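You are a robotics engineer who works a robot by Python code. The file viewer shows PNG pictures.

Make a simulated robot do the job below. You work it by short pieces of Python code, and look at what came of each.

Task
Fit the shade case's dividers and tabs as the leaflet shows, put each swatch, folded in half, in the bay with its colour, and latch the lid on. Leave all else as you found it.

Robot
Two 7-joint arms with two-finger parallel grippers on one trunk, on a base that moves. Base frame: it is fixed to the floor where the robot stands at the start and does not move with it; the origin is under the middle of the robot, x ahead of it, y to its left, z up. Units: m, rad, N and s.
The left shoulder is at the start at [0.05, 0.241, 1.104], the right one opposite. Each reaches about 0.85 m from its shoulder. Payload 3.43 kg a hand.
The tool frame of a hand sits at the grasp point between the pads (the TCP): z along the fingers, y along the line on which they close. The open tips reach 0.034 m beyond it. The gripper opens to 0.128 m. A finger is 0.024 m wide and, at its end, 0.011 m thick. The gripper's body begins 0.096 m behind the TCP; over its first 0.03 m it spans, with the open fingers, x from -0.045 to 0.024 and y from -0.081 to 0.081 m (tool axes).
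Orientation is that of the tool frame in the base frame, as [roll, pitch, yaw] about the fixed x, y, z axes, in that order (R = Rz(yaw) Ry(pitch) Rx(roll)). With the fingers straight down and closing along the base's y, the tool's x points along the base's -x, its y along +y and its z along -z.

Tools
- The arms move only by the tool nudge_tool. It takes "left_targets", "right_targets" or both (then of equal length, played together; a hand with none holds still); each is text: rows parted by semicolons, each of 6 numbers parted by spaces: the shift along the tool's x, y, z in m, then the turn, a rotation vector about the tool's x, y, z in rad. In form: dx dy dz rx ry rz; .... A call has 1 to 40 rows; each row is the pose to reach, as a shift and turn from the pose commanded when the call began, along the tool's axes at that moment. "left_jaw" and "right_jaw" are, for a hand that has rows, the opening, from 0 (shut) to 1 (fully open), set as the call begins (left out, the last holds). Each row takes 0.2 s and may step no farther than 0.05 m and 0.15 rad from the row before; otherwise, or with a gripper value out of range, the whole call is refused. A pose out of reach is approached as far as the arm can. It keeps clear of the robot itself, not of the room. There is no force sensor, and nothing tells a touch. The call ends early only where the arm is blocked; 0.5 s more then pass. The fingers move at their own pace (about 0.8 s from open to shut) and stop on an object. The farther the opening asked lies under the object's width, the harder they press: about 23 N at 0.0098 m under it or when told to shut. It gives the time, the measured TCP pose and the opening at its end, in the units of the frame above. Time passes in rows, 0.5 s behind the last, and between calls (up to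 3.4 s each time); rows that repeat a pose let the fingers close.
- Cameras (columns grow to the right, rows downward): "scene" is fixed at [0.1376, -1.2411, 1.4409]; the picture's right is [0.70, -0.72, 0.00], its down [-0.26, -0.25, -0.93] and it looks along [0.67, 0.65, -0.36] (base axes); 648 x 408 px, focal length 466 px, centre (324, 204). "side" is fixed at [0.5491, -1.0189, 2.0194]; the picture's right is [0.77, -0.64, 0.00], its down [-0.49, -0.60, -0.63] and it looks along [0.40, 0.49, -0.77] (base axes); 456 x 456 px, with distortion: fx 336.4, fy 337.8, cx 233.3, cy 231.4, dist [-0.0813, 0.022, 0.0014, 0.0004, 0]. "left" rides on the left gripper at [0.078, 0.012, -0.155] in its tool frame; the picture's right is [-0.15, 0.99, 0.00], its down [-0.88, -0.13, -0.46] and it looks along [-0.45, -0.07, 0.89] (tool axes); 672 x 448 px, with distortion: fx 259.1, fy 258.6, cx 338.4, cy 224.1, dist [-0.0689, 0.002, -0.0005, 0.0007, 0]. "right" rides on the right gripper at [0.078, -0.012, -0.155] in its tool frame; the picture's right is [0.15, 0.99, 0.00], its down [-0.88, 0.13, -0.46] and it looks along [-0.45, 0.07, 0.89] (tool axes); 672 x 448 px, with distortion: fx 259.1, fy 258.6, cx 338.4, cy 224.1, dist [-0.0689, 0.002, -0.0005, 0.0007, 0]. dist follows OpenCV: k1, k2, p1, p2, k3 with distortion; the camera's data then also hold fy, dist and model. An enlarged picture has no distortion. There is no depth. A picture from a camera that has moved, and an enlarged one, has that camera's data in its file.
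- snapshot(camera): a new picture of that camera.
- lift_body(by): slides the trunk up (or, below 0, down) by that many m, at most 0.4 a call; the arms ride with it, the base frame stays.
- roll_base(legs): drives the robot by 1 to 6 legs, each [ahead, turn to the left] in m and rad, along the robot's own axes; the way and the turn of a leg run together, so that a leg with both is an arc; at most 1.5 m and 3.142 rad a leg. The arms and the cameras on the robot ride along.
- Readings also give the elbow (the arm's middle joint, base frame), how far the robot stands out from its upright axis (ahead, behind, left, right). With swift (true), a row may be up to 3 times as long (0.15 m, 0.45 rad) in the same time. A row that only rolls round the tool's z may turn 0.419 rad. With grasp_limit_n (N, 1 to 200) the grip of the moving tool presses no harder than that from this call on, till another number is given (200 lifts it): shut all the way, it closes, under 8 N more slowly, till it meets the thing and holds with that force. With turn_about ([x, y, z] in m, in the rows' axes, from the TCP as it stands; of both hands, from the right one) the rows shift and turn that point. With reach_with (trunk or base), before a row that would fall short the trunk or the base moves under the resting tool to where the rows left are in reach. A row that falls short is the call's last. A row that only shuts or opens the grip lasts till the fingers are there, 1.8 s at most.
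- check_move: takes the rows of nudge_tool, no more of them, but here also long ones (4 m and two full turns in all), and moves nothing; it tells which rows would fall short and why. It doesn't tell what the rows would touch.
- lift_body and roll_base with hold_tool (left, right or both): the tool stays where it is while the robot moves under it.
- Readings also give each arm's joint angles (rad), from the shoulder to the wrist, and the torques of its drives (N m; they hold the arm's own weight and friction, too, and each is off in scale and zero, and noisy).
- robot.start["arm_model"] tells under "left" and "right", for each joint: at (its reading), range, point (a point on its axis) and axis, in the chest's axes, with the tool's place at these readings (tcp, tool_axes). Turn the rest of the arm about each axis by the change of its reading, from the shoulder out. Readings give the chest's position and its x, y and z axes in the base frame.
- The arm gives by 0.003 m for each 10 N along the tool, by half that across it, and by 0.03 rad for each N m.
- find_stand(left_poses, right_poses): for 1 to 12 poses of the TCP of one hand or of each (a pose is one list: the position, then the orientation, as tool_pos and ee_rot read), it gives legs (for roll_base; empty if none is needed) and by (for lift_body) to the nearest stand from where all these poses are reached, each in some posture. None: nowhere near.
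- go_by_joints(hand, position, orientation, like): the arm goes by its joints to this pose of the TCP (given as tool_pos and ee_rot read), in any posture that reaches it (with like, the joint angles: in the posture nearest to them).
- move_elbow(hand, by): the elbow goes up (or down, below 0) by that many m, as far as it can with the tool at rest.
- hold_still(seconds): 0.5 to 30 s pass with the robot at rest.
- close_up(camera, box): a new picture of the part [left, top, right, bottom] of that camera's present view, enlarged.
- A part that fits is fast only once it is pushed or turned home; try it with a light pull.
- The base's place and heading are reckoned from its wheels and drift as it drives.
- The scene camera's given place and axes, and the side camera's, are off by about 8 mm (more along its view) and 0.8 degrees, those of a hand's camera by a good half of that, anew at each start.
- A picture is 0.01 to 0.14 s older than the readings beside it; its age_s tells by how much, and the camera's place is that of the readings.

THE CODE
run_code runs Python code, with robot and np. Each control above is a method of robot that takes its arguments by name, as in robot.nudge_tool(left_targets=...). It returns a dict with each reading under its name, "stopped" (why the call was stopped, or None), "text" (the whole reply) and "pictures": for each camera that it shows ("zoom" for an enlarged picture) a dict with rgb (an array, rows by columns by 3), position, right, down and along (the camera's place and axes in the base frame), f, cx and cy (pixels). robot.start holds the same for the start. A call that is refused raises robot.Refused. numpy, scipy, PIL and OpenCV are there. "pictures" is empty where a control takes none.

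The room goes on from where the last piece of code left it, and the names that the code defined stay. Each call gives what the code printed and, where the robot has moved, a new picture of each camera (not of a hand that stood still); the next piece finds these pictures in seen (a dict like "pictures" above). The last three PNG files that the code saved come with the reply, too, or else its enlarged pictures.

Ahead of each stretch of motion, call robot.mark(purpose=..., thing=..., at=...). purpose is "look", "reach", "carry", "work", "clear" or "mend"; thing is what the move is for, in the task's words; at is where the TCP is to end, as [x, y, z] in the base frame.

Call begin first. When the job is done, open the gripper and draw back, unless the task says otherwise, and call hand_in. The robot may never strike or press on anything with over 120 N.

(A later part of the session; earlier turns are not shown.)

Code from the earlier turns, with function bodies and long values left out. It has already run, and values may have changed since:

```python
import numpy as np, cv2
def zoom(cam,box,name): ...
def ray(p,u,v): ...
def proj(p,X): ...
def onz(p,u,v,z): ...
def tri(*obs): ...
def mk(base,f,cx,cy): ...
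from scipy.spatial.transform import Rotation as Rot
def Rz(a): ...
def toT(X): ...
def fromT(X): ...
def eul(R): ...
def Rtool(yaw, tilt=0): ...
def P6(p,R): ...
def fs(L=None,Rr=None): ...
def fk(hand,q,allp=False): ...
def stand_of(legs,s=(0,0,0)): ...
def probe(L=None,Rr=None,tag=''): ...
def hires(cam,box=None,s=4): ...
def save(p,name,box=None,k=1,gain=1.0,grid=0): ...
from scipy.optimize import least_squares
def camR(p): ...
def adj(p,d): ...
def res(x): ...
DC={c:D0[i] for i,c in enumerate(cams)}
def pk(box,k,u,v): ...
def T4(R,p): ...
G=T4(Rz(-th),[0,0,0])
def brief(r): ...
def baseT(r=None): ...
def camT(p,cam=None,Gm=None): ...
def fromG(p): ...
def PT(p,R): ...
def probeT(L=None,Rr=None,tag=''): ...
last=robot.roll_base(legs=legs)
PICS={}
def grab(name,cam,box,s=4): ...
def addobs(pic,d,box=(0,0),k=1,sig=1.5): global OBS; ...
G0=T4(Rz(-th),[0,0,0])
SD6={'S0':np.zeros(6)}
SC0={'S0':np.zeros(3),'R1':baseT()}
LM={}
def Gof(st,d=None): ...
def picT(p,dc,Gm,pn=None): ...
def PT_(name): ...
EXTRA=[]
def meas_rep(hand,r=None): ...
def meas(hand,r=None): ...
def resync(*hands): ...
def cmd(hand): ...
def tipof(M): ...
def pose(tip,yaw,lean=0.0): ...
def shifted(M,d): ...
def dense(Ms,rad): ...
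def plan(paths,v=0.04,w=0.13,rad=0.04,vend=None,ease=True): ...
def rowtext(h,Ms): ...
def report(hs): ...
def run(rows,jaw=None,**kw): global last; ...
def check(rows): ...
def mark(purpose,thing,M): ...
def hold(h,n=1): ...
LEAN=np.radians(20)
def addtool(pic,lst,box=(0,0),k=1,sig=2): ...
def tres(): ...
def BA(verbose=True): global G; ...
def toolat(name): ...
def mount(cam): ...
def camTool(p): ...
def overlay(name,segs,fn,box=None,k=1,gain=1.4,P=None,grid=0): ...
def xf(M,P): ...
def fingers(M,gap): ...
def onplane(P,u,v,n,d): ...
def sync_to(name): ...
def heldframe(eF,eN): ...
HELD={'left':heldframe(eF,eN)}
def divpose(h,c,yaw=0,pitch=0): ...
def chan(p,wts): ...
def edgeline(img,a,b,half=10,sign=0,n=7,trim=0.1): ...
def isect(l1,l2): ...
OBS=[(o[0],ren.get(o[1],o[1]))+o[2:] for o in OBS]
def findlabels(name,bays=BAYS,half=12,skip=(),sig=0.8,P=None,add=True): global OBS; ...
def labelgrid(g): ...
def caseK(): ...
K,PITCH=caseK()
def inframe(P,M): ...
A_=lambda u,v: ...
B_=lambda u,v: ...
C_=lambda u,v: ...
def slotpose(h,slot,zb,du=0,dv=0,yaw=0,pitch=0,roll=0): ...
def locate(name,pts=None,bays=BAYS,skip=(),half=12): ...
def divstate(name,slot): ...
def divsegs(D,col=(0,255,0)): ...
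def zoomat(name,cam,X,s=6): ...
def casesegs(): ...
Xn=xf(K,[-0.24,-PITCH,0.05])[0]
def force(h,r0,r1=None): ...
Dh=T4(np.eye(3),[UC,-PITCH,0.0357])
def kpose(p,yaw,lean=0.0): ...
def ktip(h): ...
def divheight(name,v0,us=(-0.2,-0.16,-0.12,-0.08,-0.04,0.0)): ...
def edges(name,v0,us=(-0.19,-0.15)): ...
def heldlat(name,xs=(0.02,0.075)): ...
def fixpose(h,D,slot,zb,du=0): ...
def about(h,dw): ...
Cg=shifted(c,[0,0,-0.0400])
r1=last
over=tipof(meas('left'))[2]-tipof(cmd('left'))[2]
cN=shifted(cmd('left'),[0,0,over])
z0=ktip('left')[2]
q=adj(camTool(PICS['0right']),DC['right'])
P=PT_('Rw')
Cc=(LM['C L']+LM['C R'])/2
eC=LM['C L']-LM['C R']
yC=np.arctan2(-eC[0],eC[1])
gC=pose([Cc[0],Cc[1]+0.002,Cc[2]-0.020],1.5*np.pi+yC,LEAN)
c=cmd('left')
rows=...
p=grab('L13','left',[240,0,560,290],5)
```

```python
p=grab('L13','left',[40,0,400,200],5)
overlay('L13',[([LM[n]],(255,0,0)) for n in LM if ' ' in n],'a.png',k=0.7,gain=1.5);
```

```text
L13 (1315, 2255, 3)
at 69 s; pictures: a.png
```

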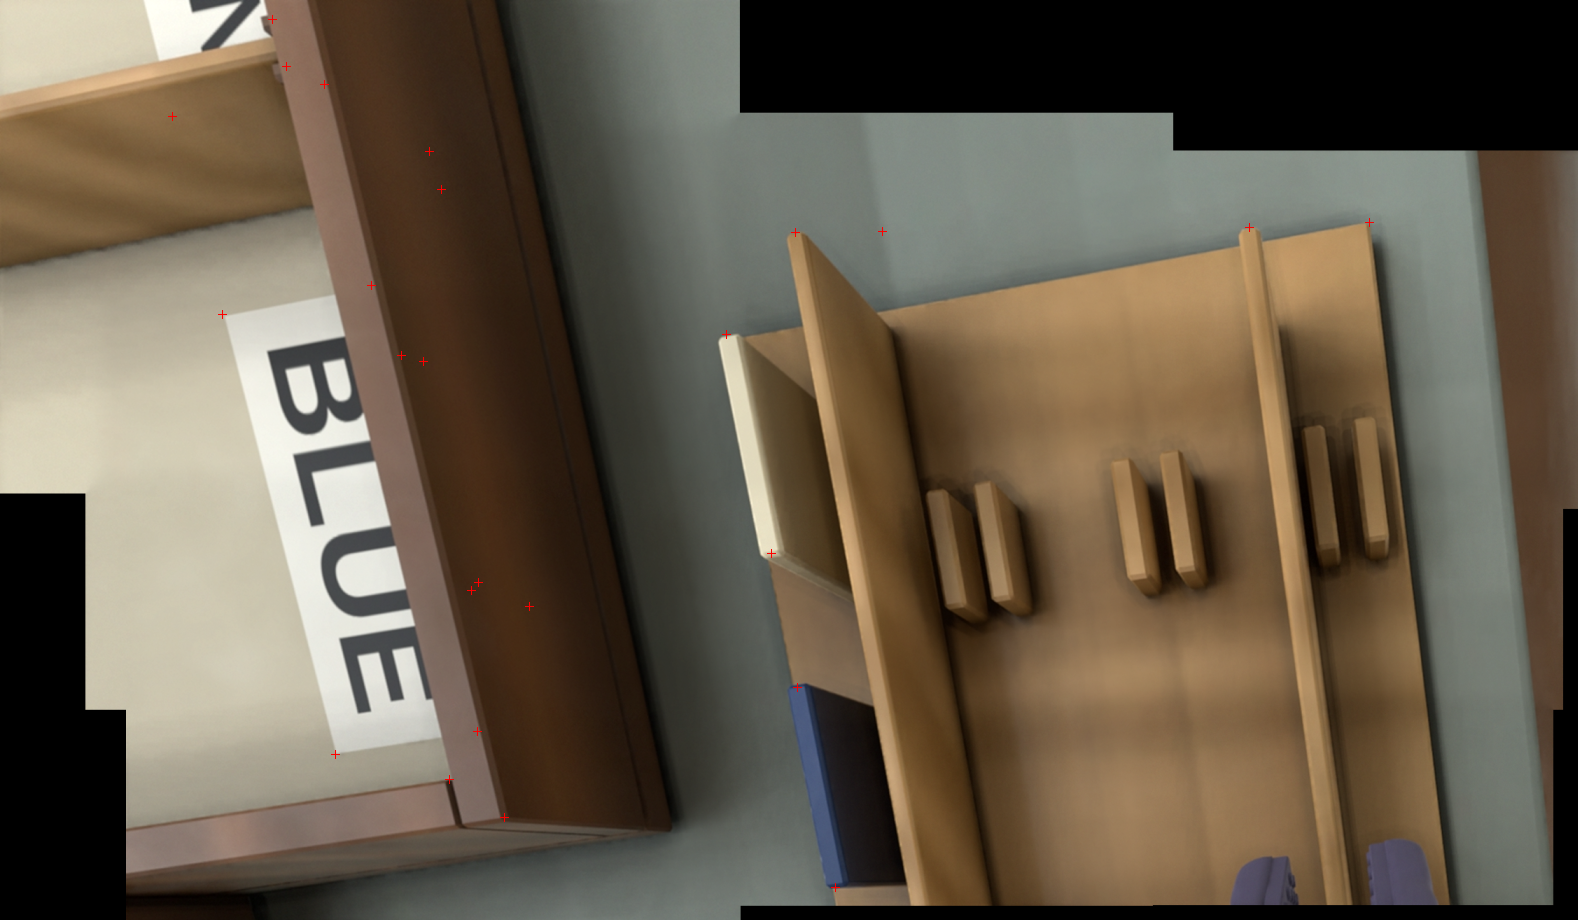

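```python
addobs('L13',{'C L':(1249,230),'A L':(797,234),'cream L':(730,337),'cream R':(771,555),'blue L':(799,686),'blue R':(836,885),'rack BL':(1368,225),'BLUE FL':(225,315),'BLUE FR':(337,754),'outer BR':(505,818)},k=0.7,sig=2)
# pictures taken under load carry no news for the mounts
OBS=[o for o in OBS if o[0] not in('L7','L8','L9','L12','L6')]
EXTRA.append(lambda g:[(np.linalg.norm(g(d+' L')-g(d+' R'))-np.linalg.norm(g('B L')-g('B R')))/0.0002 for d in 'AC'])
BA();K,PITCH=caseK();sync_to('L13')
Cc=(LM['C L']+LM['C R'])/2;eC=LM['C L']-LM['C R'];yC=np.arctan2(-eC[0],eC[1]);print(Cc,yC,np.linalg.norm(eC),K[:3,3],PITCH)
gC=pose([Cc[0],Cc[1]+0.002,Cc[2]-0.020],1.5*np.pi+yC,LEAN)
mark('reach','divider',gC)
ok=run(plan({'left':[gC]},v=0.015))
run(hold('left'),jaw=0.0)
p=grab('L14','left',[40,0,400,200],5)
overlay('L14',[([LM[n]],(255,0,0)) for n in LM if ' ' in n],'a.png',k=0.7,gain=1.5);
```

```text
rms 0.3627519672177958 bad []
scene [-0.0016 -0.0034  0.0156 -0.0128  0.0084  0.0022]
side [ 0.0004 -0.0024 -0.0128  0.0005 -0.0031 -0.0034]
right [ 0.0013  0.0006 -0.0061  0.0034  0.0017 -0.0061]
left [-0.0009  0.003   0.0053 -0.0002 -0.0013 -0.0044]
R1 [-0.0134  0.001  -0.     -0.      0.     -0.0145]
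pn L3 [-0.614  -0.2731  0.0792 -0.0508  0.0696 -0.3648]
pn L4 [ 0.0248 -0.1234 -0.4697 -0.6984  0.2708 -0.535 ]
pn L5 [-0.4676  0.5376  0.5107  0.787   0.1288  0.2433]
pn L10 [ 0.2659 -0.4683 -1.2236 -0.4907  0.3303  0.3779]
pn L11 [ 0.3713  0.1178  0.402   1.2388 -0.4195  0.393 ]
pn L13 [-0.1189 -0.0123  0.2129  0.2753  0.0828  0.3281]
[ 1.3561 -0.9427  0.8664] 0.0043100532405680285 0.31328659760926125 [ 1.0893 -0.5437  0.8333] 0.17038733823418956
rows 6 t 70.3 stopped None ["left joints allow a turn about the tool's z of: [4.887, -1.047]"]
left tip [ 1.3551 -0.9409  0.8453] err [-1.0731 -0.1124 -1.0205] rot [-4.0614 -3.3764  2.6583] gap 0.0155 
   q [1.527, 0.763, -1.504, 1.293, -1.937, 1.714, 1.909] elbow [ 1.0679 -0.9453  1.0927] 
   tq [13.41, -0.27, 5.2, -0.42, -0.35, -0.21, 0.0]
rows 1 t 71.1 stopped None ["left joints allow a turn about the tool's z of: [4.887, -1.047]"]
left tip [ 1.3554 -0.9412  0.8453] err [-0.8145 -0.4488 -1.0205] rot [-4.0614 -3.3764  2.6583] gap 0.0041 
   q [1.527, 0.763, -1.504, 1.293, -1.937, 1.712, 1.909] elbow [ 1.0679 -0.9453  1.0927] 
   tq [13.29, -0.46, 5.14, -0.84, -0.33, -0.12, -0.06]
L14 (1315, 2255, 3)
at 71 s; pictures: scene, left, side, a.png
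```

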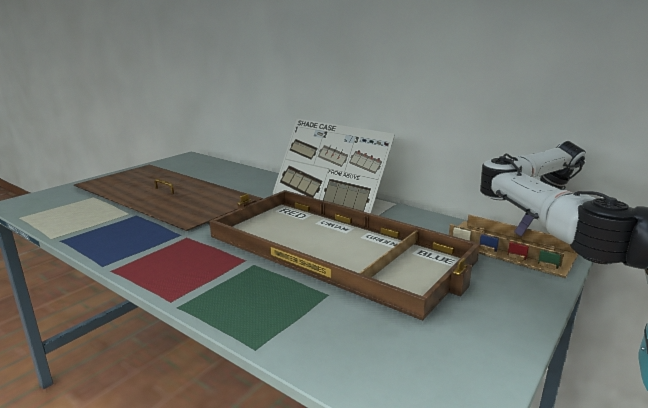

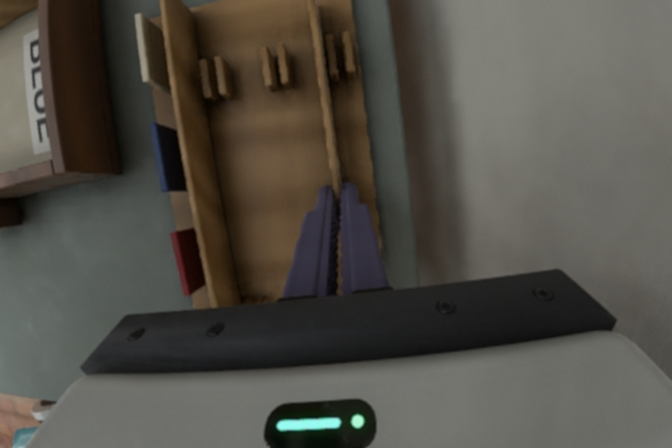

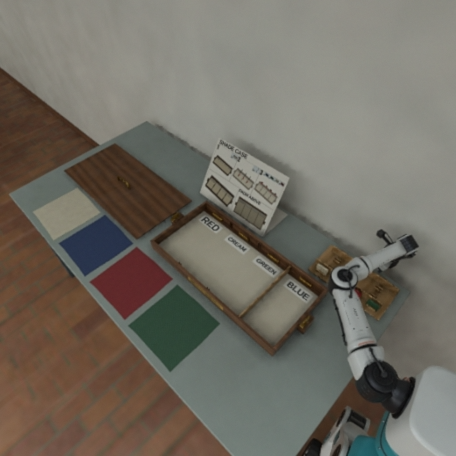

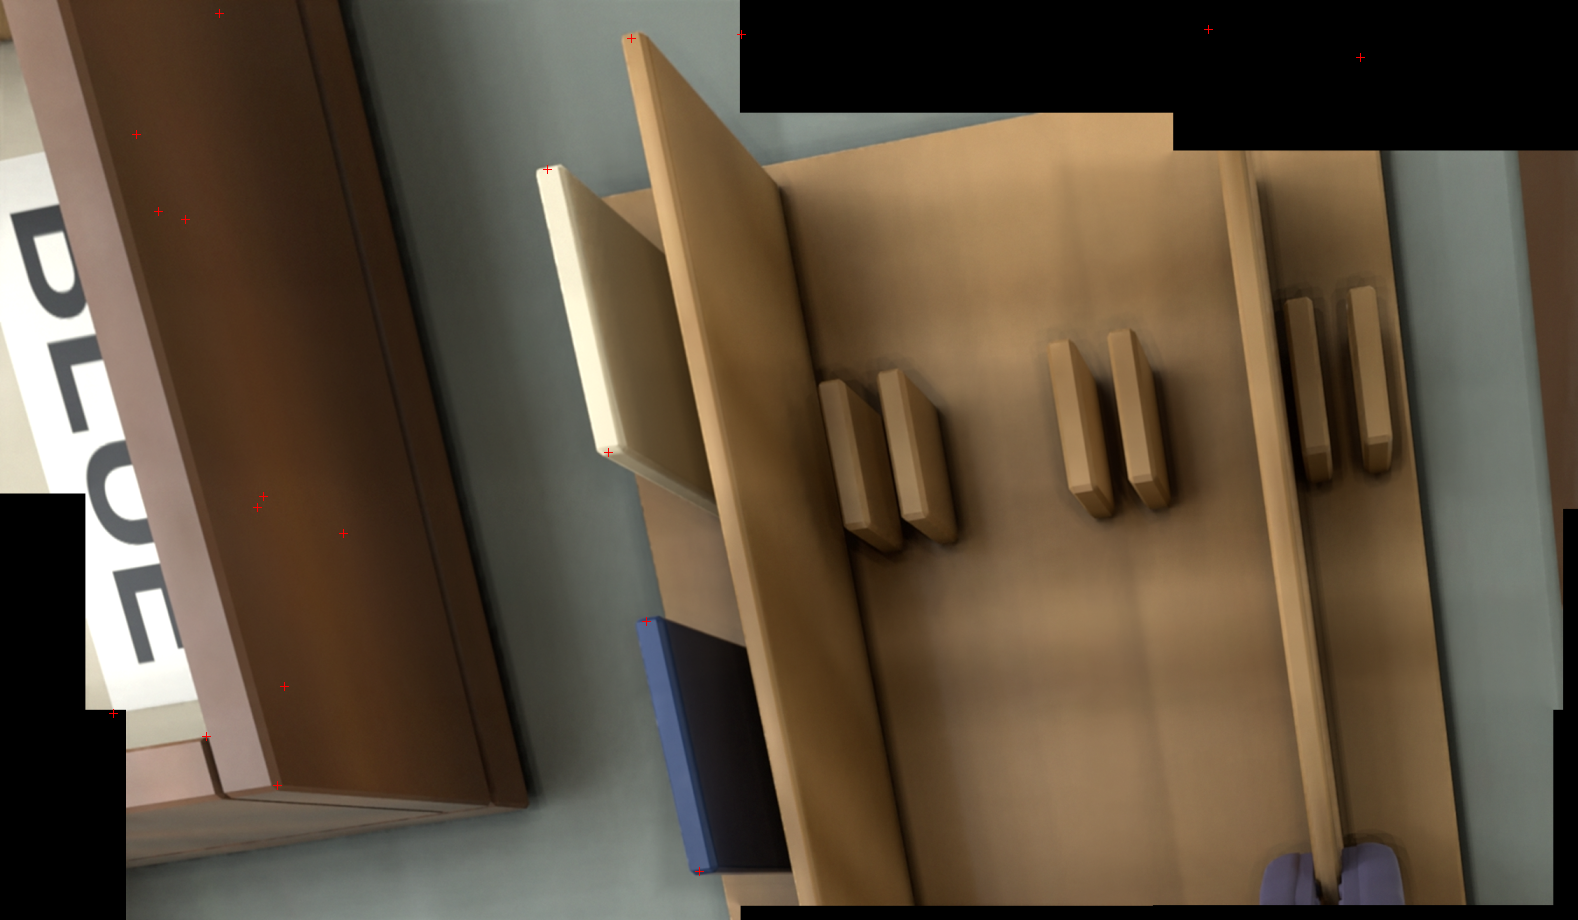

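```python
addobs('L14',{'A L':(633,35),'cream L':(549,167),'cream R':(610,452),'blue L':(649,619),'blue R':(703,873),'outer BR':(279,787),'inner BR':(206,738)},k=0.7,sig=2)
BA(False);K,PITCH=caseK();sync_to('L14')
I=np.linalg.inv(toolat('L14'));eF,eN=xf(I,LM['C L'])[0],xf(I,LM['C R'])[0];print(eF,eN)
HELD['left']=heldframe(eF,eN);DH=0.0375;heldlat('L14',(0.03,0.09))
def rob(p):
    b=baseT();return Rz(b[2])@np.array(p,float)+[b[0],b[1],0]
hb=baseT()[2]
carry=pose(rob([0.40,0.22,0.97]),np.pi+hb,LEAN)
c=cmd('left')
rows=plan({'left':[shifted(c,[0,0,0.03]),shifted(c,[-0.02,0,0.11]),pose([1.24,-1.03,0.97],np.pi+0.9,LEAN),carry]},v=[0.015,0.03,0.04,0.04],rad=[0,0.04,0.05])
print(max(xf(m@HELD['left'],[[.157,0,0],[-.157,0,0]])[:,0].max() for m in rows['left']));check(rows)
mark('carry','divider',carry)
ok=run(rows)
if ok:
    robot.mark(purpose='reach',thing='divider',at=[float(x) for x in fromG([1.251,-0.935,0.88])])
    last=robot.roll_base(legs=[[0,0.88]]);print(last['stopped'],baseT());resync()
    STAND='R2';SC0[STAND]=baseT();SD6[STAND]=SD6['R1'].copy()
```

```text
[ 0.1531 -0.0006  0.0682] [-0.1419 -0.0009 -0.0377]
L14 y0 mm [ 2.7926 -2.8333] slope mrad [3.0793 0.2572] fit [2.0696 0.1076]
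1.3685939081801115
18 rows: every row is in reach
rows 18 t 75.2 stopped None ["left joints allow a turn about the tool's z of: [4.189, -1.745]"]
left tip [ 1.2135 -1.1427  0.9693] err [-1.0917 -0.6912 -0.7023] rot [-1.6735  0.8137  4.4561] gap 0.0041 
   q [1.866, 1.052, -1.412, 2.309, -1.513, 1.672, 1.264] elbow [ 0.9855 -0.9012  1.1559] 
   tq [6.91, -2.75, 4.44, -2.61, -0.44, -0.41, 0.01]
None [ 0.8579 -1.4289  1.0438]
at 78 s; pictures: scene, right, left, side
```

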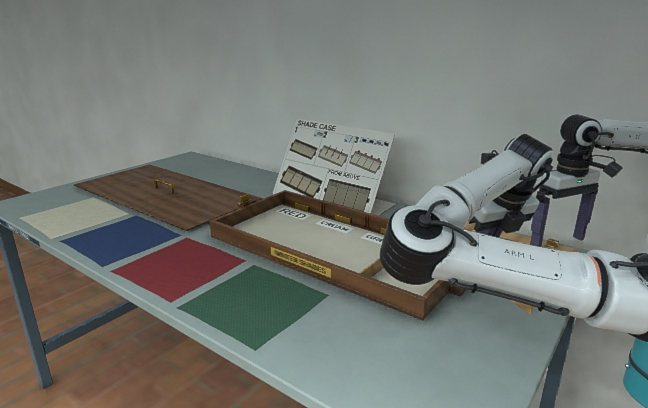

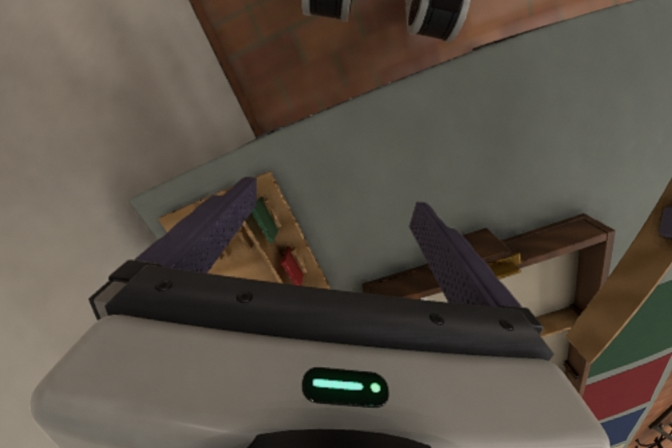

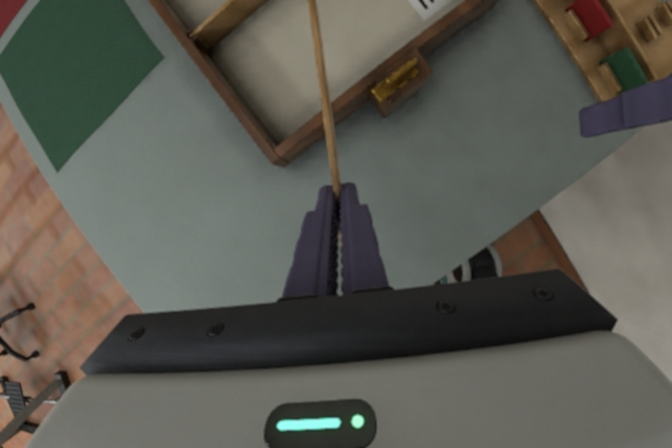

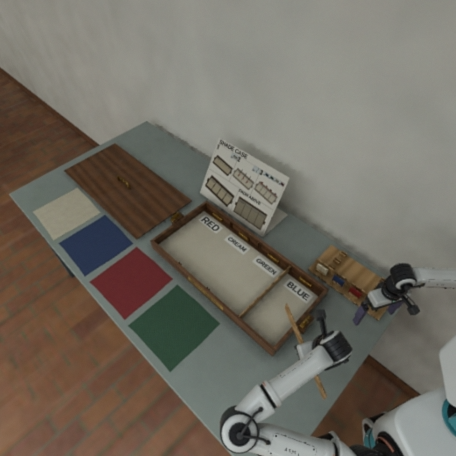

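```python
p=grab('R2','right',[110,130,672,330],3);overlay('R2',[([LM[n]],(255,0,0)) for n in LM],'a.png',k=0.8,gain=1.5)
p=grab('L15','left',[30,0,672,190],3);overlay('L15',[([LM[n]],(255,0,0)) for n in LM],'b.png',k=0.7,gain=1.5);
```

```text
R2 (757, 1938, 3)
L15 (817, 2553, 3)
at 78 s; pictures: a.png, b.png
```

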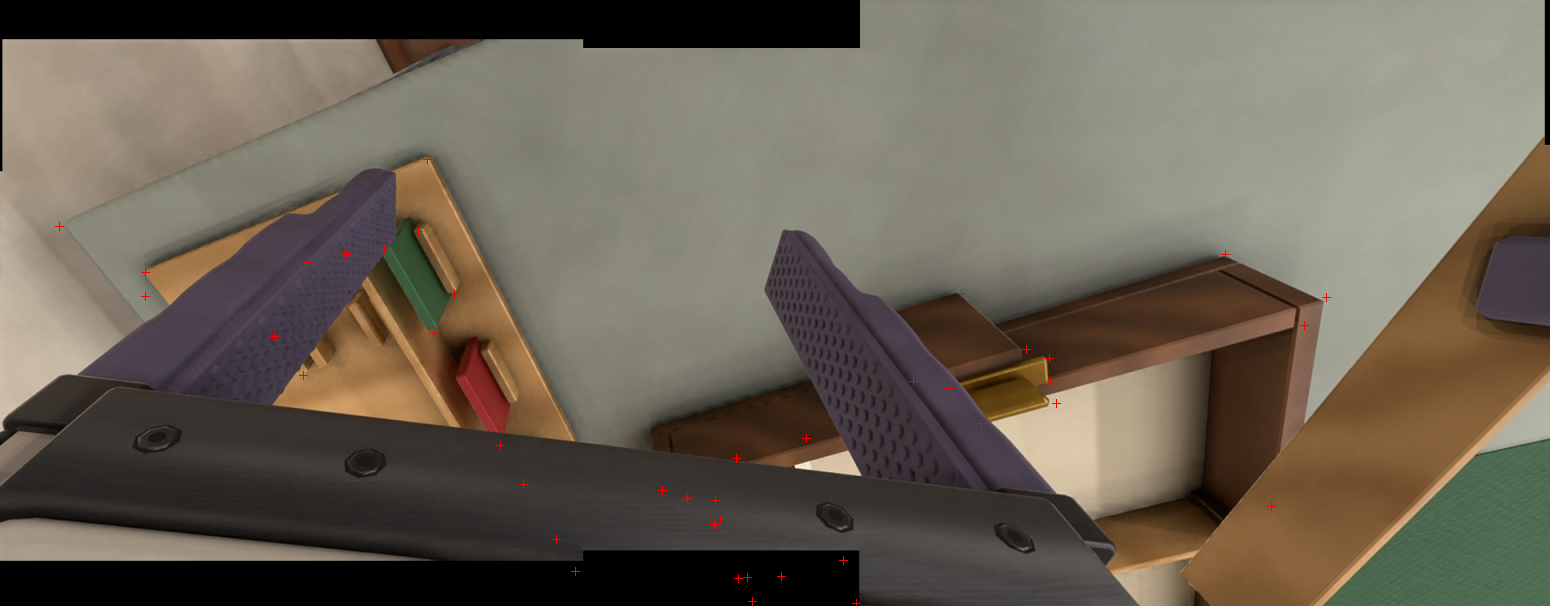

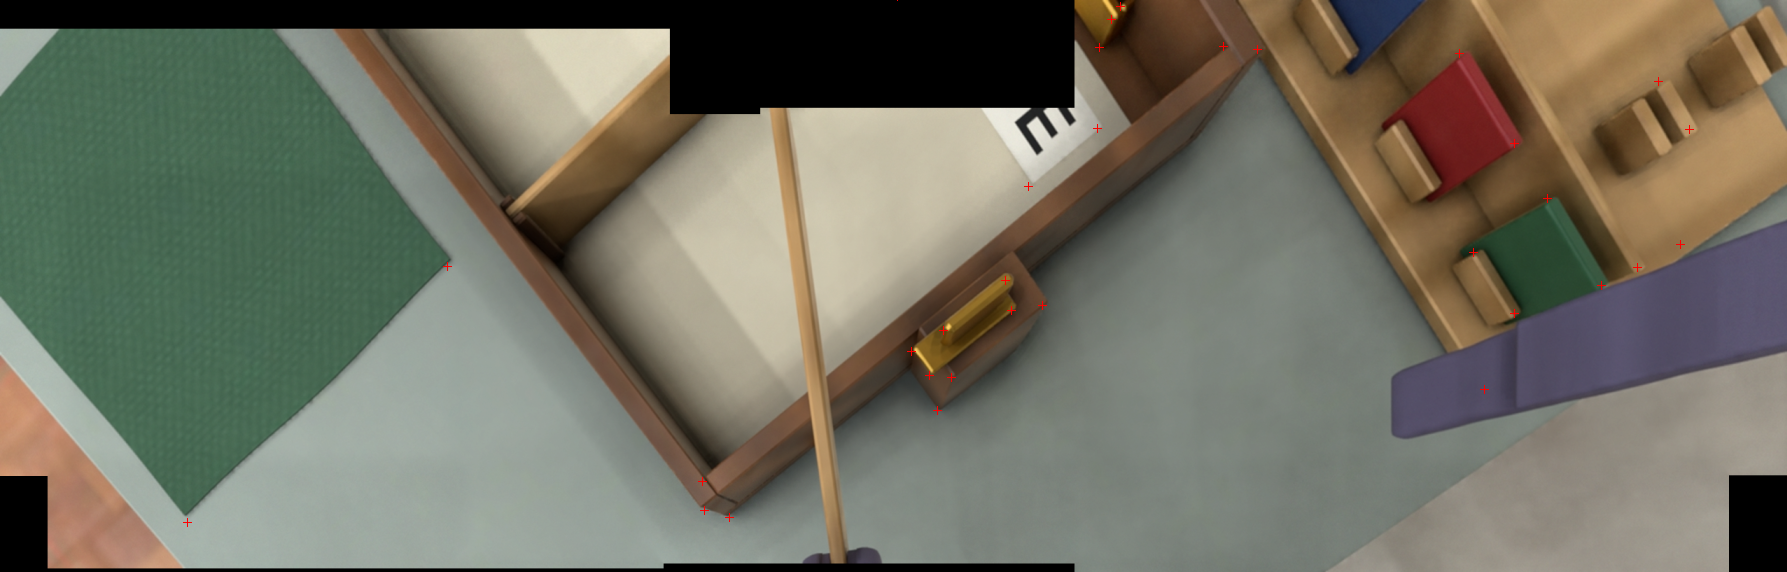

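```python
addobs('R2',{'tBR':(63,226),'rack BR':(146,270),'rack FR':(429,159),'green L':(433,333),'red R':(461,376),'kFRb':(1227,256),'kFR':(1323,300),'post FR bot':(959,293),'bar FR':(1046,359)},k=0.8,sig=2.5)
addobs('L15',{'gFR':(186,515),'gBR':(450,260),'BLUE FR':(1032,183),'BLUE BR':(1101,126),'red L':(1466,56),'red R':(1518,142),'green L':(1552,200),'kFR':(704,507),'inner FR':(705,477),'post BR':(1045,302),'bar FL':(914,349)},k=0.7,sig=2)
BA();K,PITCH=caseK();resync()
for n in['A L','A R','blue R','red L']: print(n,LM[n])
LEANR=np.radians(15)
def gripA():
    Ac=(LM['A L']+LM['A R'])/2;e=LM['A L']-LM['A R'];y=np.arctan2(-e[0],e[1])
    return pose([Ac[0]+0.0003,(LM['blue R'][1]+LM['red L'][1])/2+0.003,Ac[2]-0.017],-np.pi/2+y,LEANR)
gA=gripA();hb=baseT()[2]
rows=plan({'right':[pose([1.21,-1.0,0.955],-0.3,LEANR*0.5),shifted(gA,[0,-0.005,0.085]),shifted(gA,[0,0,0.040])]},v=[0.04,0.04,0.02],w=0.145,rad=[0.05,0.02]);check(rows)
mark('reach','divider',gA)
run(rows,jaw=0.0095)
p=grab('R3','right',[200,0,440,290],5);overlay('R3',[([LM[n]],(255,0,0)) for n in LM if ' ' in n],'a.png',k=0.7,gain=1.5);
```

```text
rms 0.3710595386292455 bad []
scene [-0.001  -0.0035  0.015  -0.013   0.0084  0.0024]
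side [ 0.0011 -0.0021 -0.0133  0.0004 -0.0033 -0.003 ]
right [ 0.0013  0.0007 -0.0067  0.0039  0.0006 -0.0056]
left [-0.001   0.0029  0.0055 -0.0006 -0.0013 -0.0045]
R1 [-0.014   0.0004 -0.     -0.      0.     -0.015 ]
R2 [-0.0123 -0.0007  0.     -0.     -0.     -0.0093]
pn L10 [ 0.3254 -0.5049 -1.1749 -0.6482  0.2479  0.4218]
pn L11 [ 0.4355  0.0805  0.4507  1.0856 -0.5209  0.4367]
pn L13 [ 0.0829 -0.0127  0.256   0.4501  0.0074  0.2459]
pn L14 [-0.3985  0.0912 -0.085  -0.4212  0.     -0.106 ]
pn R2 [ 0.1959 -0.1863  0.1246 -0.2423 -0.5305 -0.7568]
pn L15 [-0.1972  0.1862 -0.1014  0.1299  0.4942  1.0623]
A L [ 1.2508 -0.7705  0.8663]
A R [ 1.2517 -1.0839  0.8663]
blue R [ 1.232  -0.92    0.8687]
red L [ 1.232  -0.9512  0.8686]
22 rows: every row is in reach
rows 22 t 82.5 stopped None ["right joints allow a turn about the tool's z of: [2.793, -3.142]"]
right tip [ 1.2517 -0.9324  0.8891] err [ 0.0765  0.3039 -0.1175] rot [-4.8054 -3.5274 -0.2828] gap 0.0102 
   q [1.782, 0.349, -1.791, 1.166, -1.401, 1.269, 0.281] elbow [ 1.3148 -1.2961  1.1613] 
   tq [17.07, 0.22, 5.21, -2.22, 0.05, -0.26, -0.06]
R3 (1561, 1360, 3)
at 83 s; pictures: scene, right, side, a.png
```

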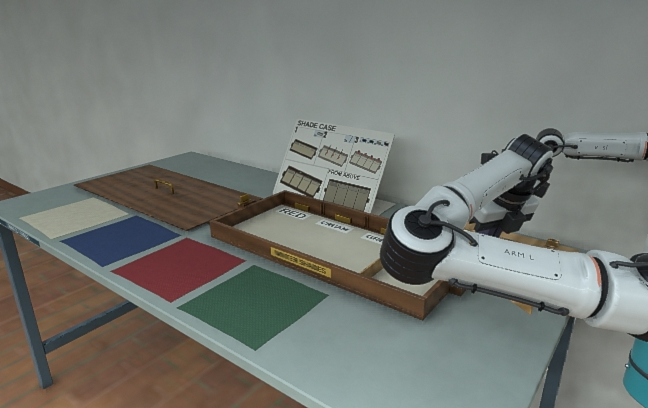

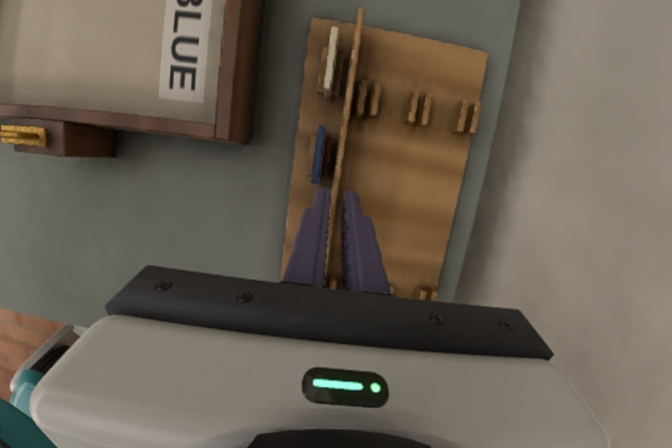

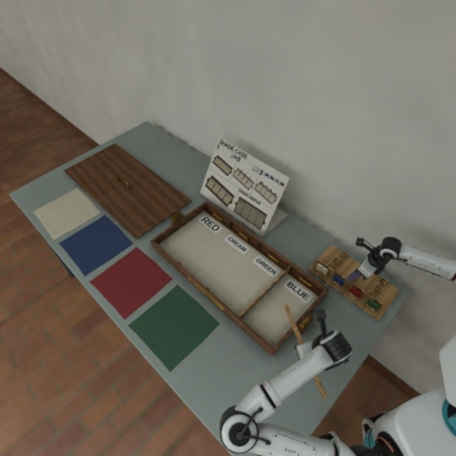

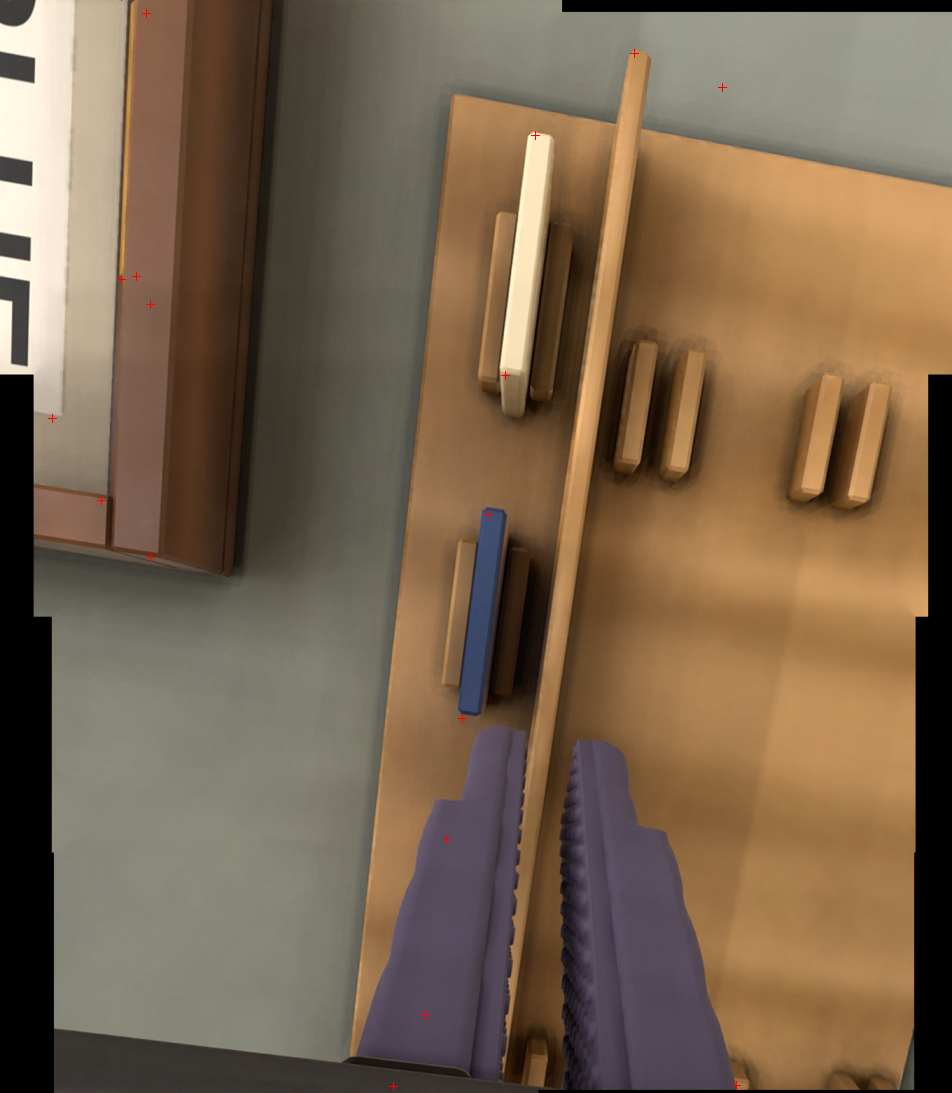

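```python
addobs('R3',{'A L':(641,53),'cream L':(542,135),'cream R':(513,371),'blue L':(494,510),'blue R':(469,713),'BLUE BR':(63,415),'inner BR':(109,497),'outer BR':(162,554)},k=0.7,sig=1.7)
addtool('R3',[(1,-1,526,731),(1,1,578,740)],k=0.7,sig=1.5)
BA();K,PITCH=caseK();tres()
M=toolat('R3');gA=gripA();print(tipof(M),tipof(gA),eul(M[:3,:3]@gA[:3,:3].T))
segs=[([LM['A L'],LM['A R']],(0,255,0))]+fingers(M,0.0102)
P=PT_('R3')
for s_ in(1,-1):
    ya,yb=s_*0.0045,s_*0.0163
    def cut(x,y):
        a_,b_=xf(gA,[[x,y,0.034],[x,y,0]]);return a_+(b_-a_)*(0.8685-a_[2])/(b_[2]-a_[2])
    f1,f2=xf(gA,[[0.012,ya,0.034],[0.012,yb,0.034]]);f1[2]=f2[2]=0.8685
    segs.append(([f1,f2,cut(-0.012,yb),cut(-0.012,ya),f1],(255,0,255)));print(f1,f2,cut(-0.012,yb))
for n in['A L','A R','blue R','red L']: print(n,LM[n])
overlay('R3',segs,'a.png',box=[500,650,1050,1350],k=1.5);
```

```text
rms 0.37741295485698667 bad []
scene [-0.0004 -0.0043  0.0158 -0.0134  0.0078  0.0024]
side [ 0.0009 -0.0021 -0.013   0.0008 -0.0032 -0.0038]
right [ 0.0018  0.0016 -0.0069  0.0052 -0.0004 -0.0064]
left [-0.001   0.0028  0.0056 -0.0006 -0.0012 -0.0049]
R1 [-0.0127  0.0011 -0.0002 -0.      0.0001 -0.0147]
R2 [-0.0121 -0.0007  0.0003  0.0001 -0.0001 -0.0091]
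pn L11 [ 0.4438  0.1162  0.4187  1.0602 -0.4995  0.4815]
pn L13 [ 0.1114  0.0087  0.2119  0.462  -0.1097  0.1   ]
pn L14 [-0.3531  0.1082 -0.0951 -0.4751  0.0184 -0.0958]
pn R2 [ 0.4464 -0.2324  0.0434 -0.3438 -0.8178 -1.028 ]
pn L15 [ 0.0746  0.3743 -0.0598  0.4353  0.1477  1.1529]
pn R3 [-0.552  -0.1253  0.2908  0.057   0.6068  0.3278]
left [ 0.0115 -0.0649  0.0335] [-0.4362 -0.8671]
left [-0.0115 -0.0649  0.0335] [2.5854 1.1247]
left [0.0115 0.0649 0.0335] [-2.708  -1.9419]
left [-0.0115  0.0649  0.0335] [-1.568   3.3039]
right [ 0.0115 -0.0648  0.0335] [3.2562 0.636 ]
right [-0.0115 -0.0648  0.0335] [ 0.321  -0.1862]
right [0.0115 0.0648 0.0335] [ 1.1686 -4.0575]
right [-0.0115  0.0648  0.0335] [-2.2764 -3.3356]
left [ 0.0115 -0.0052  0.0335] [0.7574 0.0343]
left [0.0115 0.0052 0.0335] [0.6224 2.0677]
right [ 0.0115 -0.0059  0.0335] [2.0834 1.9305]
right [0.0115 0.0059 0.0335] [ 1.2565 -0.1022]
[ 1.2538 -0.9308  0.8897] [ 1.2528 -0.9318  0.8489] [-0.0045 -0.0022 -0.0019]
[ 1.2572 -0.9202  0.8685] [ 1.269  -0.9202  0.8685] [ 1.2691 -0.9495  0.8685]
[ 1.2482 -0.9203  0.8685] [ 1.2364 -0.9203  0.8685] [ 1.2365 -0.9496  0.8685]
A L [ 1.252  -0.7697  0.8659]
A R [ 1.253  -1.0832  0.866 ]
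blue R [ 1.2332 -0.9192  0.8683]
red L [ 1.2333 -0.9505  0.8683]
at 83 s; pictures: a.png
```

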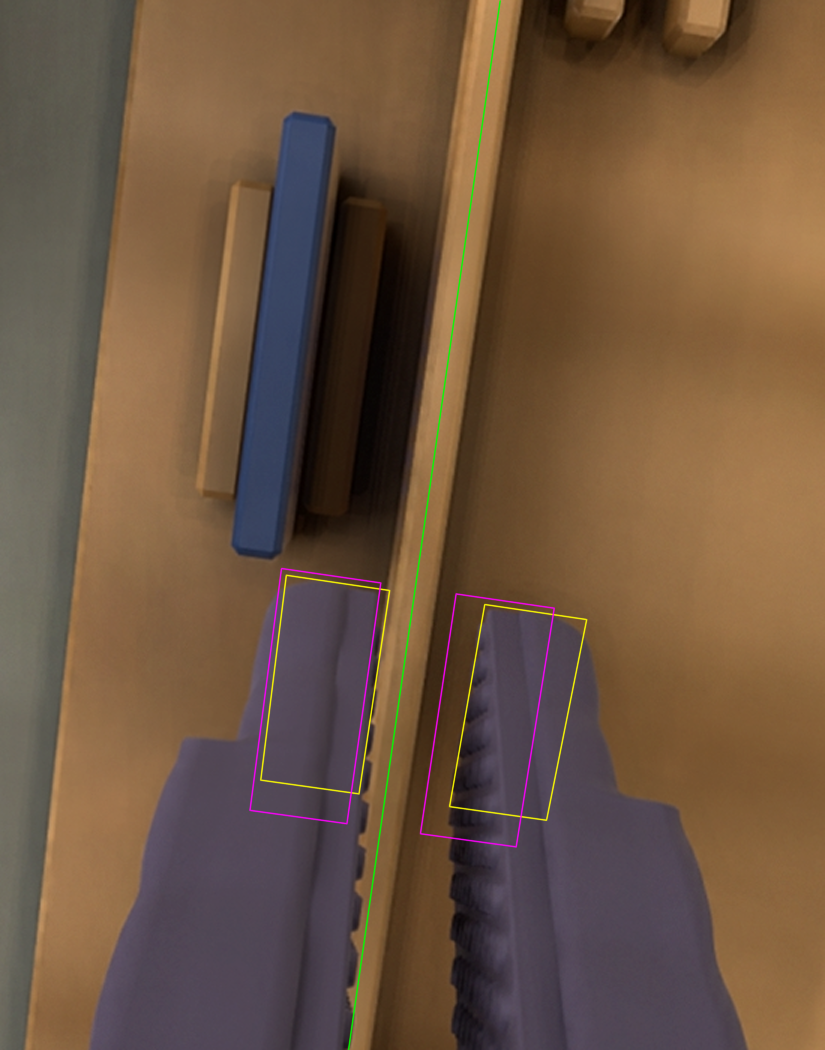

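```python
sync_to('R3');gA=shifted(gripA(),[0.0004,0,0])
mark('reach','divider',gA)
r1=last
ok=run(plan({'right':[shifted(gA,[0,0,0.026]),gA]},v=[0.008,0.01],rad=0));print(force('right',r1))
if ok: run(hold('right'),jaw=0.0)
p=grab('R4','right',[130,0,440,200],5);overlay('R4',[([LM[n]],(255,0,0)) for n in LM if ' ' in n],'a.png',k=0.7,gain=1.5);
```

```text
rows 7 t 84.2 stopped None ["right joints allow a turn about the tool's z of: [2.967, -3.316]"]
right tip [ 1.2522 -0.9338  0.8486] err [-0.8751 -2.0782 -0.4066] rot [ 3.3244  3.3721 -0.6169] gap 0.0102 
   q [1.716, 0.363, -1.813, 1.194, -1.449, 1.189, 0.302] elbow [ 1.32   -1.2942  1.1387] 
   tq [16.57, -0.05, 5.82, -1.24, 0.03, -0.28, 0.03]
[-0.6  0.1 -0.3]
rows 1 t 85.0 stopped None ["right joints allow a turn about the tool's z of: [2.967, -3.316]"]
right tip [ 1.2521 -0.9338  0.8485] err [-0.9743 -2.0658 -0.5067] rot [3.3208 3.3751 1.3831] gap 0.004 
   q [1.716, 0.363, -1.813, 1.194, -1.449, 1.189, 0.302] elbow [ 1.32   -1.2942  1.1387] 
   tq [16.8, 0.89, 4.37, -1.74, -0.06, -0.27, 0.01]
R4 (1153, 1788, 3)
at 85 s; pictures: scene, right, side, a.png
```

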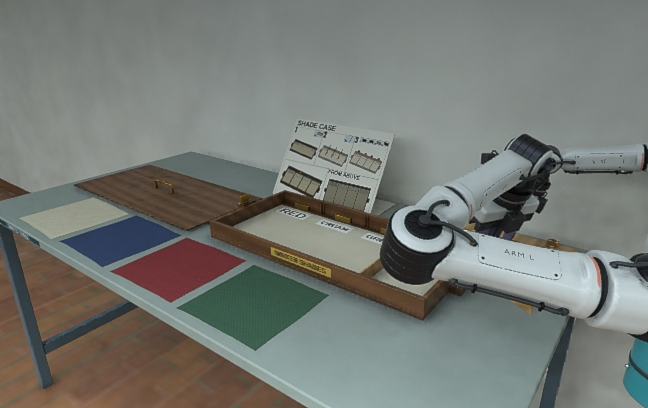

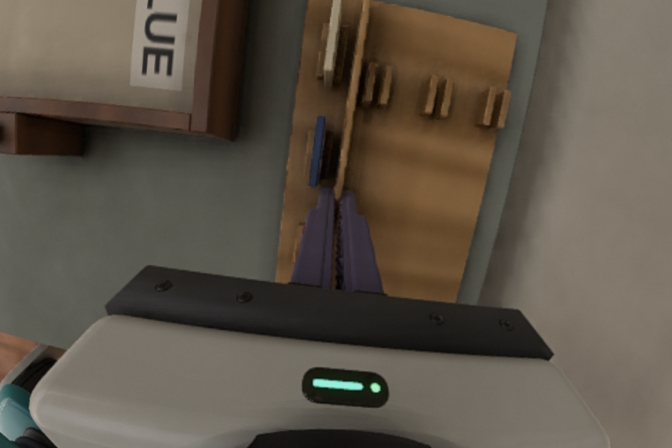

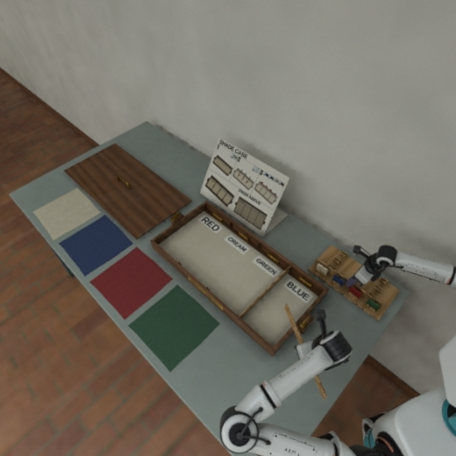

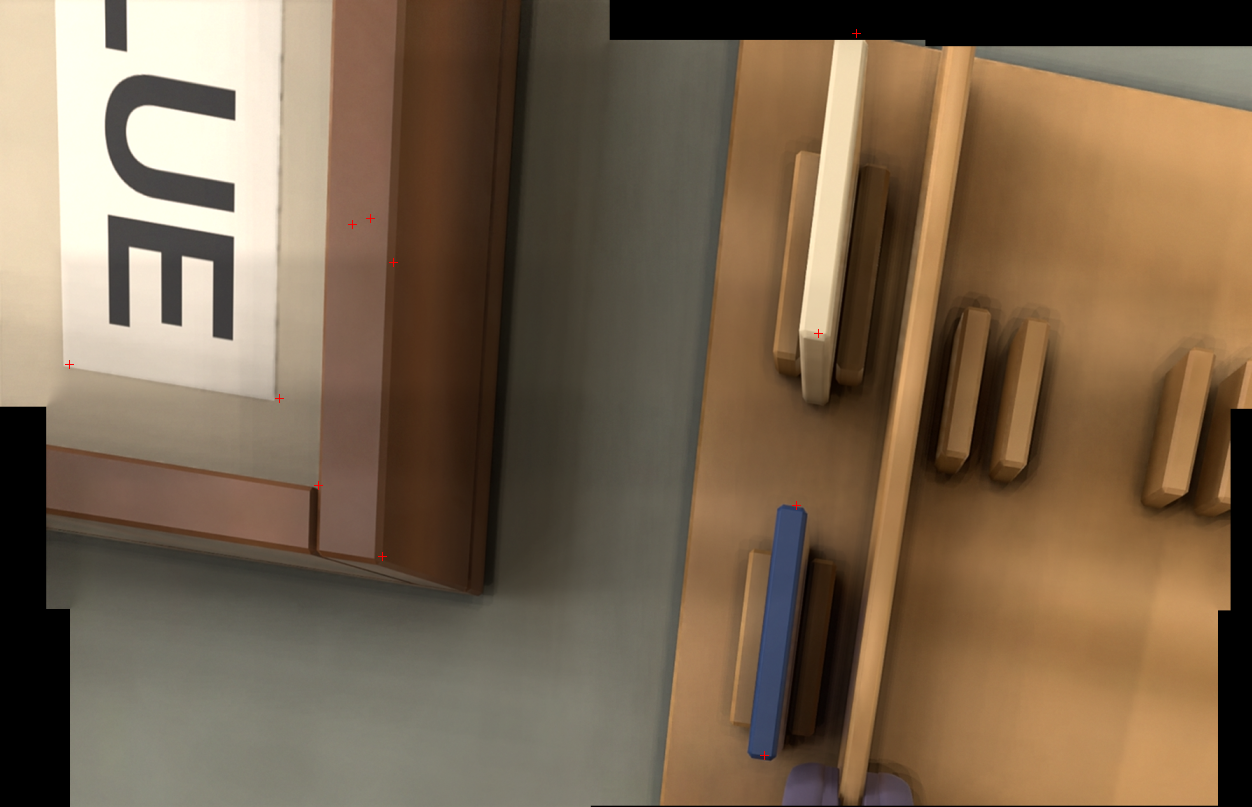

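```python
addobs('R4',{'cream R':(815,333),'blue L':(793,507),'blue R':(762,757),'BLUE BR':(276,400),'BLUE FR':(64,365),'inner BR':(315,487),'outer BR':(381,559)},k=0.7,sig=1.7)
BA(False);K,PITCH=caseK();sync_to('R4')
I=np.linalg.inv(toolat('R4'));eF,eN=xf(I,LM['A L'])[0],xf(I,LM['A R'])[0];print(eF,eN)
HELD['right']=heldframe(eF,eN)
c=cmd('right');up=pose(tipof(c)+[-0.005,-0.01,0.12],np.pi+baseT()[2]+0.15,LEANR)
mark('carry','divider',up)
ok=run(plan({'right':[shifted(c,[0,0,0.05]),up]},v=[0.015,0.03],rad=0.005))
b=baseT();legs=[[0,np.pi+0.1-b[2]],[0.3,0],[0.36*1.671,-1.671],[0.5,0]];print(stand_of(legs,b))
if ok:
    robot.mark(purpose='carry',thing='dividers',at=[float(x) for x in fromG([0.95,-0.53,0.97])])
    last=robot.roll_base(legs=legs);print(last['text']);print(baseT());resync()
```

```text
[ 0.1611 -0.0008  0.0585] [-0.1413 -0.0004 -0.024 ]
rows 9 t 87.2 stopped None ["right joints allow a turn about the tool's z of: [2.269, -3.665]"]
right tip [ 1.2467 -0.9428  0.9672] err [-1.0424 -1.2877 -0.1103] rot [ 0.6729 -1.9962  5.5868] gap 0.004 
   q [1.932, 0.312, -1.775, 1.183, -1.391, 1.421, 0.702] elbow [ 1.3001 -1.2998  1.2052] 
   tq [15.55, 0.47, 5.07, -1.29, -0.2, -0.23, 0.01]
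(np.float64(0.16466377460719822), np.float64(-0.6018122438517031), np.float64(1.5705926535897932))
time_s: 101.1
left_tool_pos: [-0.11, -0.2553, 1.0014]
left_ee_rot: [3.141, -0.351, 1.758]
left_finger_gap: 0.0041
left_joint angles: [1.862, 1.052, -1.41, 2.313, -1.517, 1.674, 1.264]
left_joint torques: [7.35, -2.01, 4.58, -2.69, -0.46, -0.43, 0.03]
left_elbow: [-0.3511, -0.4748, 1.1556]
right_tool_pos: [0.1673, 0.0197, 0.9991]
right_ee_rot: [3.14, -0.264, 1.906]
right_finger_gap: 0.004
right_joint angles: [1.93, 0.314, -1.773, 1.185, -1.393, 1.419, 0.702]
right_joint torques: [16.74, 1.22, 4.68, -1.61, -0.23, -0.32, 0.04]
right_elbow: [0.435, -0.2077, 1.2071]
trunk travel left (down, up): [-0.274, 0.127]
robot x, y, heading: [0.1788, -0.5923, 1.755]
stands out: [0.656, 0.28, 0.562, 0.387]
chest position: [0.1817, -0.5948, 1.103]
chest axes: [[-0.1811, 0.9835, 0.0004], [-0.9835, -0.1811, 0.0], [0.0, -0.0004, 1.0]]
cut short: leg 3
[ 0.1048 -0.6025  1.6303]
at 101 s; pictures: scene, right, left, side
```

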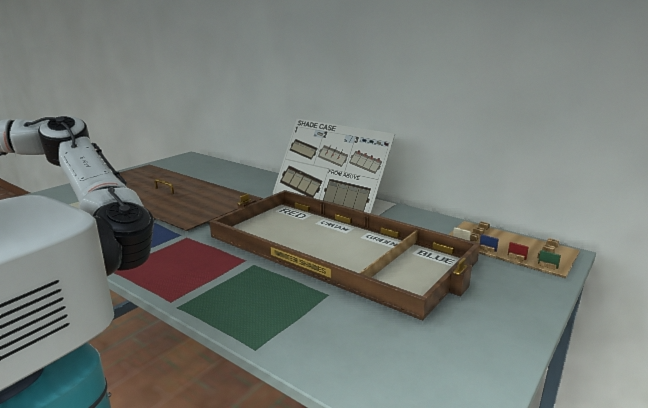

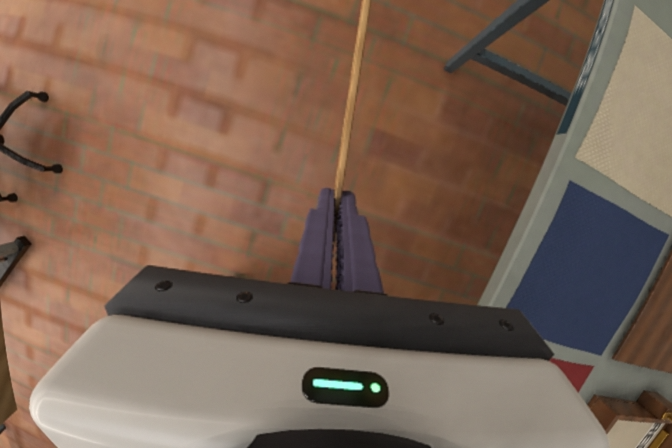

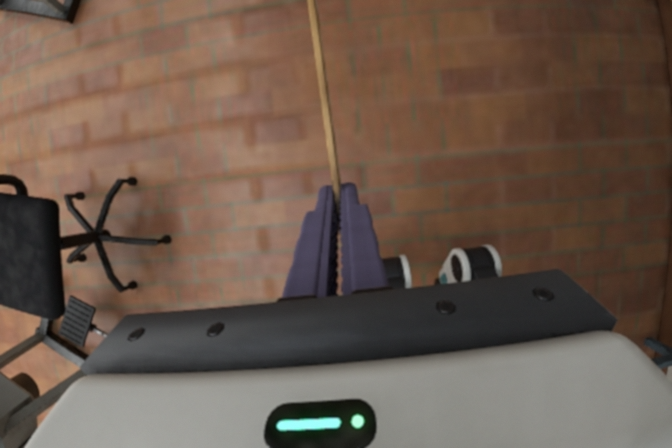

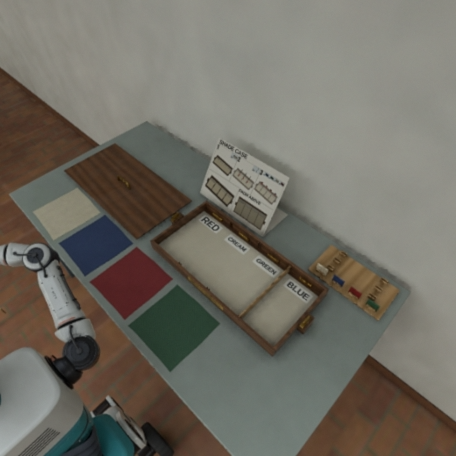

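```python
def newstand(name):
    global STAND,G
    old=G.copy();STAND=name;SC0[name]=baseT()
    D=old@np.linalg.inv(G0);c=np.array([SC0[name][0],SC0[name][1],0.9]);rv=Rot.from_matrix(D[:3,:3]).as_rotvec();rv[:2]=0
    t=xf(D,c)[0]-c;t[2]=0;SD6[name]=np.r_[t,rv];G=Gof(name);resync()
def fitstand(obs):
    """obs: list of (picture dict, camera, {landmark: pixel}); fits the base's place"""
    global G
    def f(x):
        d=np.r_[x[:2],0,0,0,x[2]];r=[]
        for p,cam,dd in obs:
            q={k:v for k,v in p.items() if k not in('rgb','state')};q['cam']=cam;P=picT(q,DC[cam],Gof(STAND,d))
            for n,uv in dd.items(): r+=list((proj(P,LM[n] if isinstance(n,str) else np.array(n))[0]-uv)*259/p['f'])
        return np.array(r)
    s=least_squares(f,SD6[STAND][[0,1,5]],x_scale=0.01);SD6[STAND]=np.r_[s.x[:2],0,0,0,s.x[2]];G=Gof(STAND)
    print('stand',s.x,'res px',np.round(s.fun,1),'base',baseT())
newstand('F0')
fitstand([(seen['right'],'right',{'bFL':(570,181),'bBL':(668,235),'bBR':(601,354),'cFR':(576,157),'cFL':(636,6)})])
```

```text
stand [ 0.0161  0.0012 -0.0269] res px [ 0.5 -0.9  1.5 -0.2 -0.5  2.8  0.   0.6 -0.6 -1.2] base [ 0.1253 -0.6078  1.6126]
at 101 s; pictures: none, as the robot has not moved
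```

```python
b=baseT();legs=[[0.178*b[2],-b[2]-0.02]];print(stand_of(legs,b))
robot.mark(purpose='carry',thing='dividers',at=[float(x) for x in fromG([0.93,-0.53,1.0])])
last=robot.roll_base(legs=legs);print(last['text']);newstand('F1');print(baseT())
```

```text
(np.float64(0.3044506657351864), np.float64(-0.4246924877941004), np.float64(-0.020000000000000018))
time_s: 105.6
left_tool_pos: [0.6927, -0.1249, 1.0016]
left_ee_rot: [3.141, -0.348, 0.111]
left_finger_gap: 0.0041
left_joint angles: [1.862, 1.052, -1.408, 2.313, -1.517, 1.674, 1.264]
left_joint torques: [7.8, -2.11, 4.81, -2.81, -0.32, -0.34, -0.05]
left_elbow: [0.4902, 0.1325, 1.155]
right_tool_pos: [0.9457, -0.4202, 1.0003]
right_ee_rot: [3.138, -0.262, 0.261]
right_finger_gap: 0.004
right_joint angles: [1.93, 0.314, -1.773, 1.185, -1.393, 1.421, 0.702]
right_joint torques: [16.81, -0.25, 4.74, -2.36, -0.15, -0.24, -0.02]
right_elbow: [0.7001, -0.6697, 1.2055]
trunk travel left (down, up): [-0.274, 0.127]
robot x, y, heading: [0.327, -0.3878, 0.107]
stands out: [0.656, 0.28, 0.562, 0.387]
chest position: [0.3341, -0.3885, 1.1029]
chest axes: [[0.9943, 0.1065, 0.0], [-0.1065, 0.9943, 0.0], [0.0, 0.0, 1.0]]
cut short: leg 1
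[ 0.301  -0.4264 -0.0354]
at 106 s; pictures: scene, right, left, side
```

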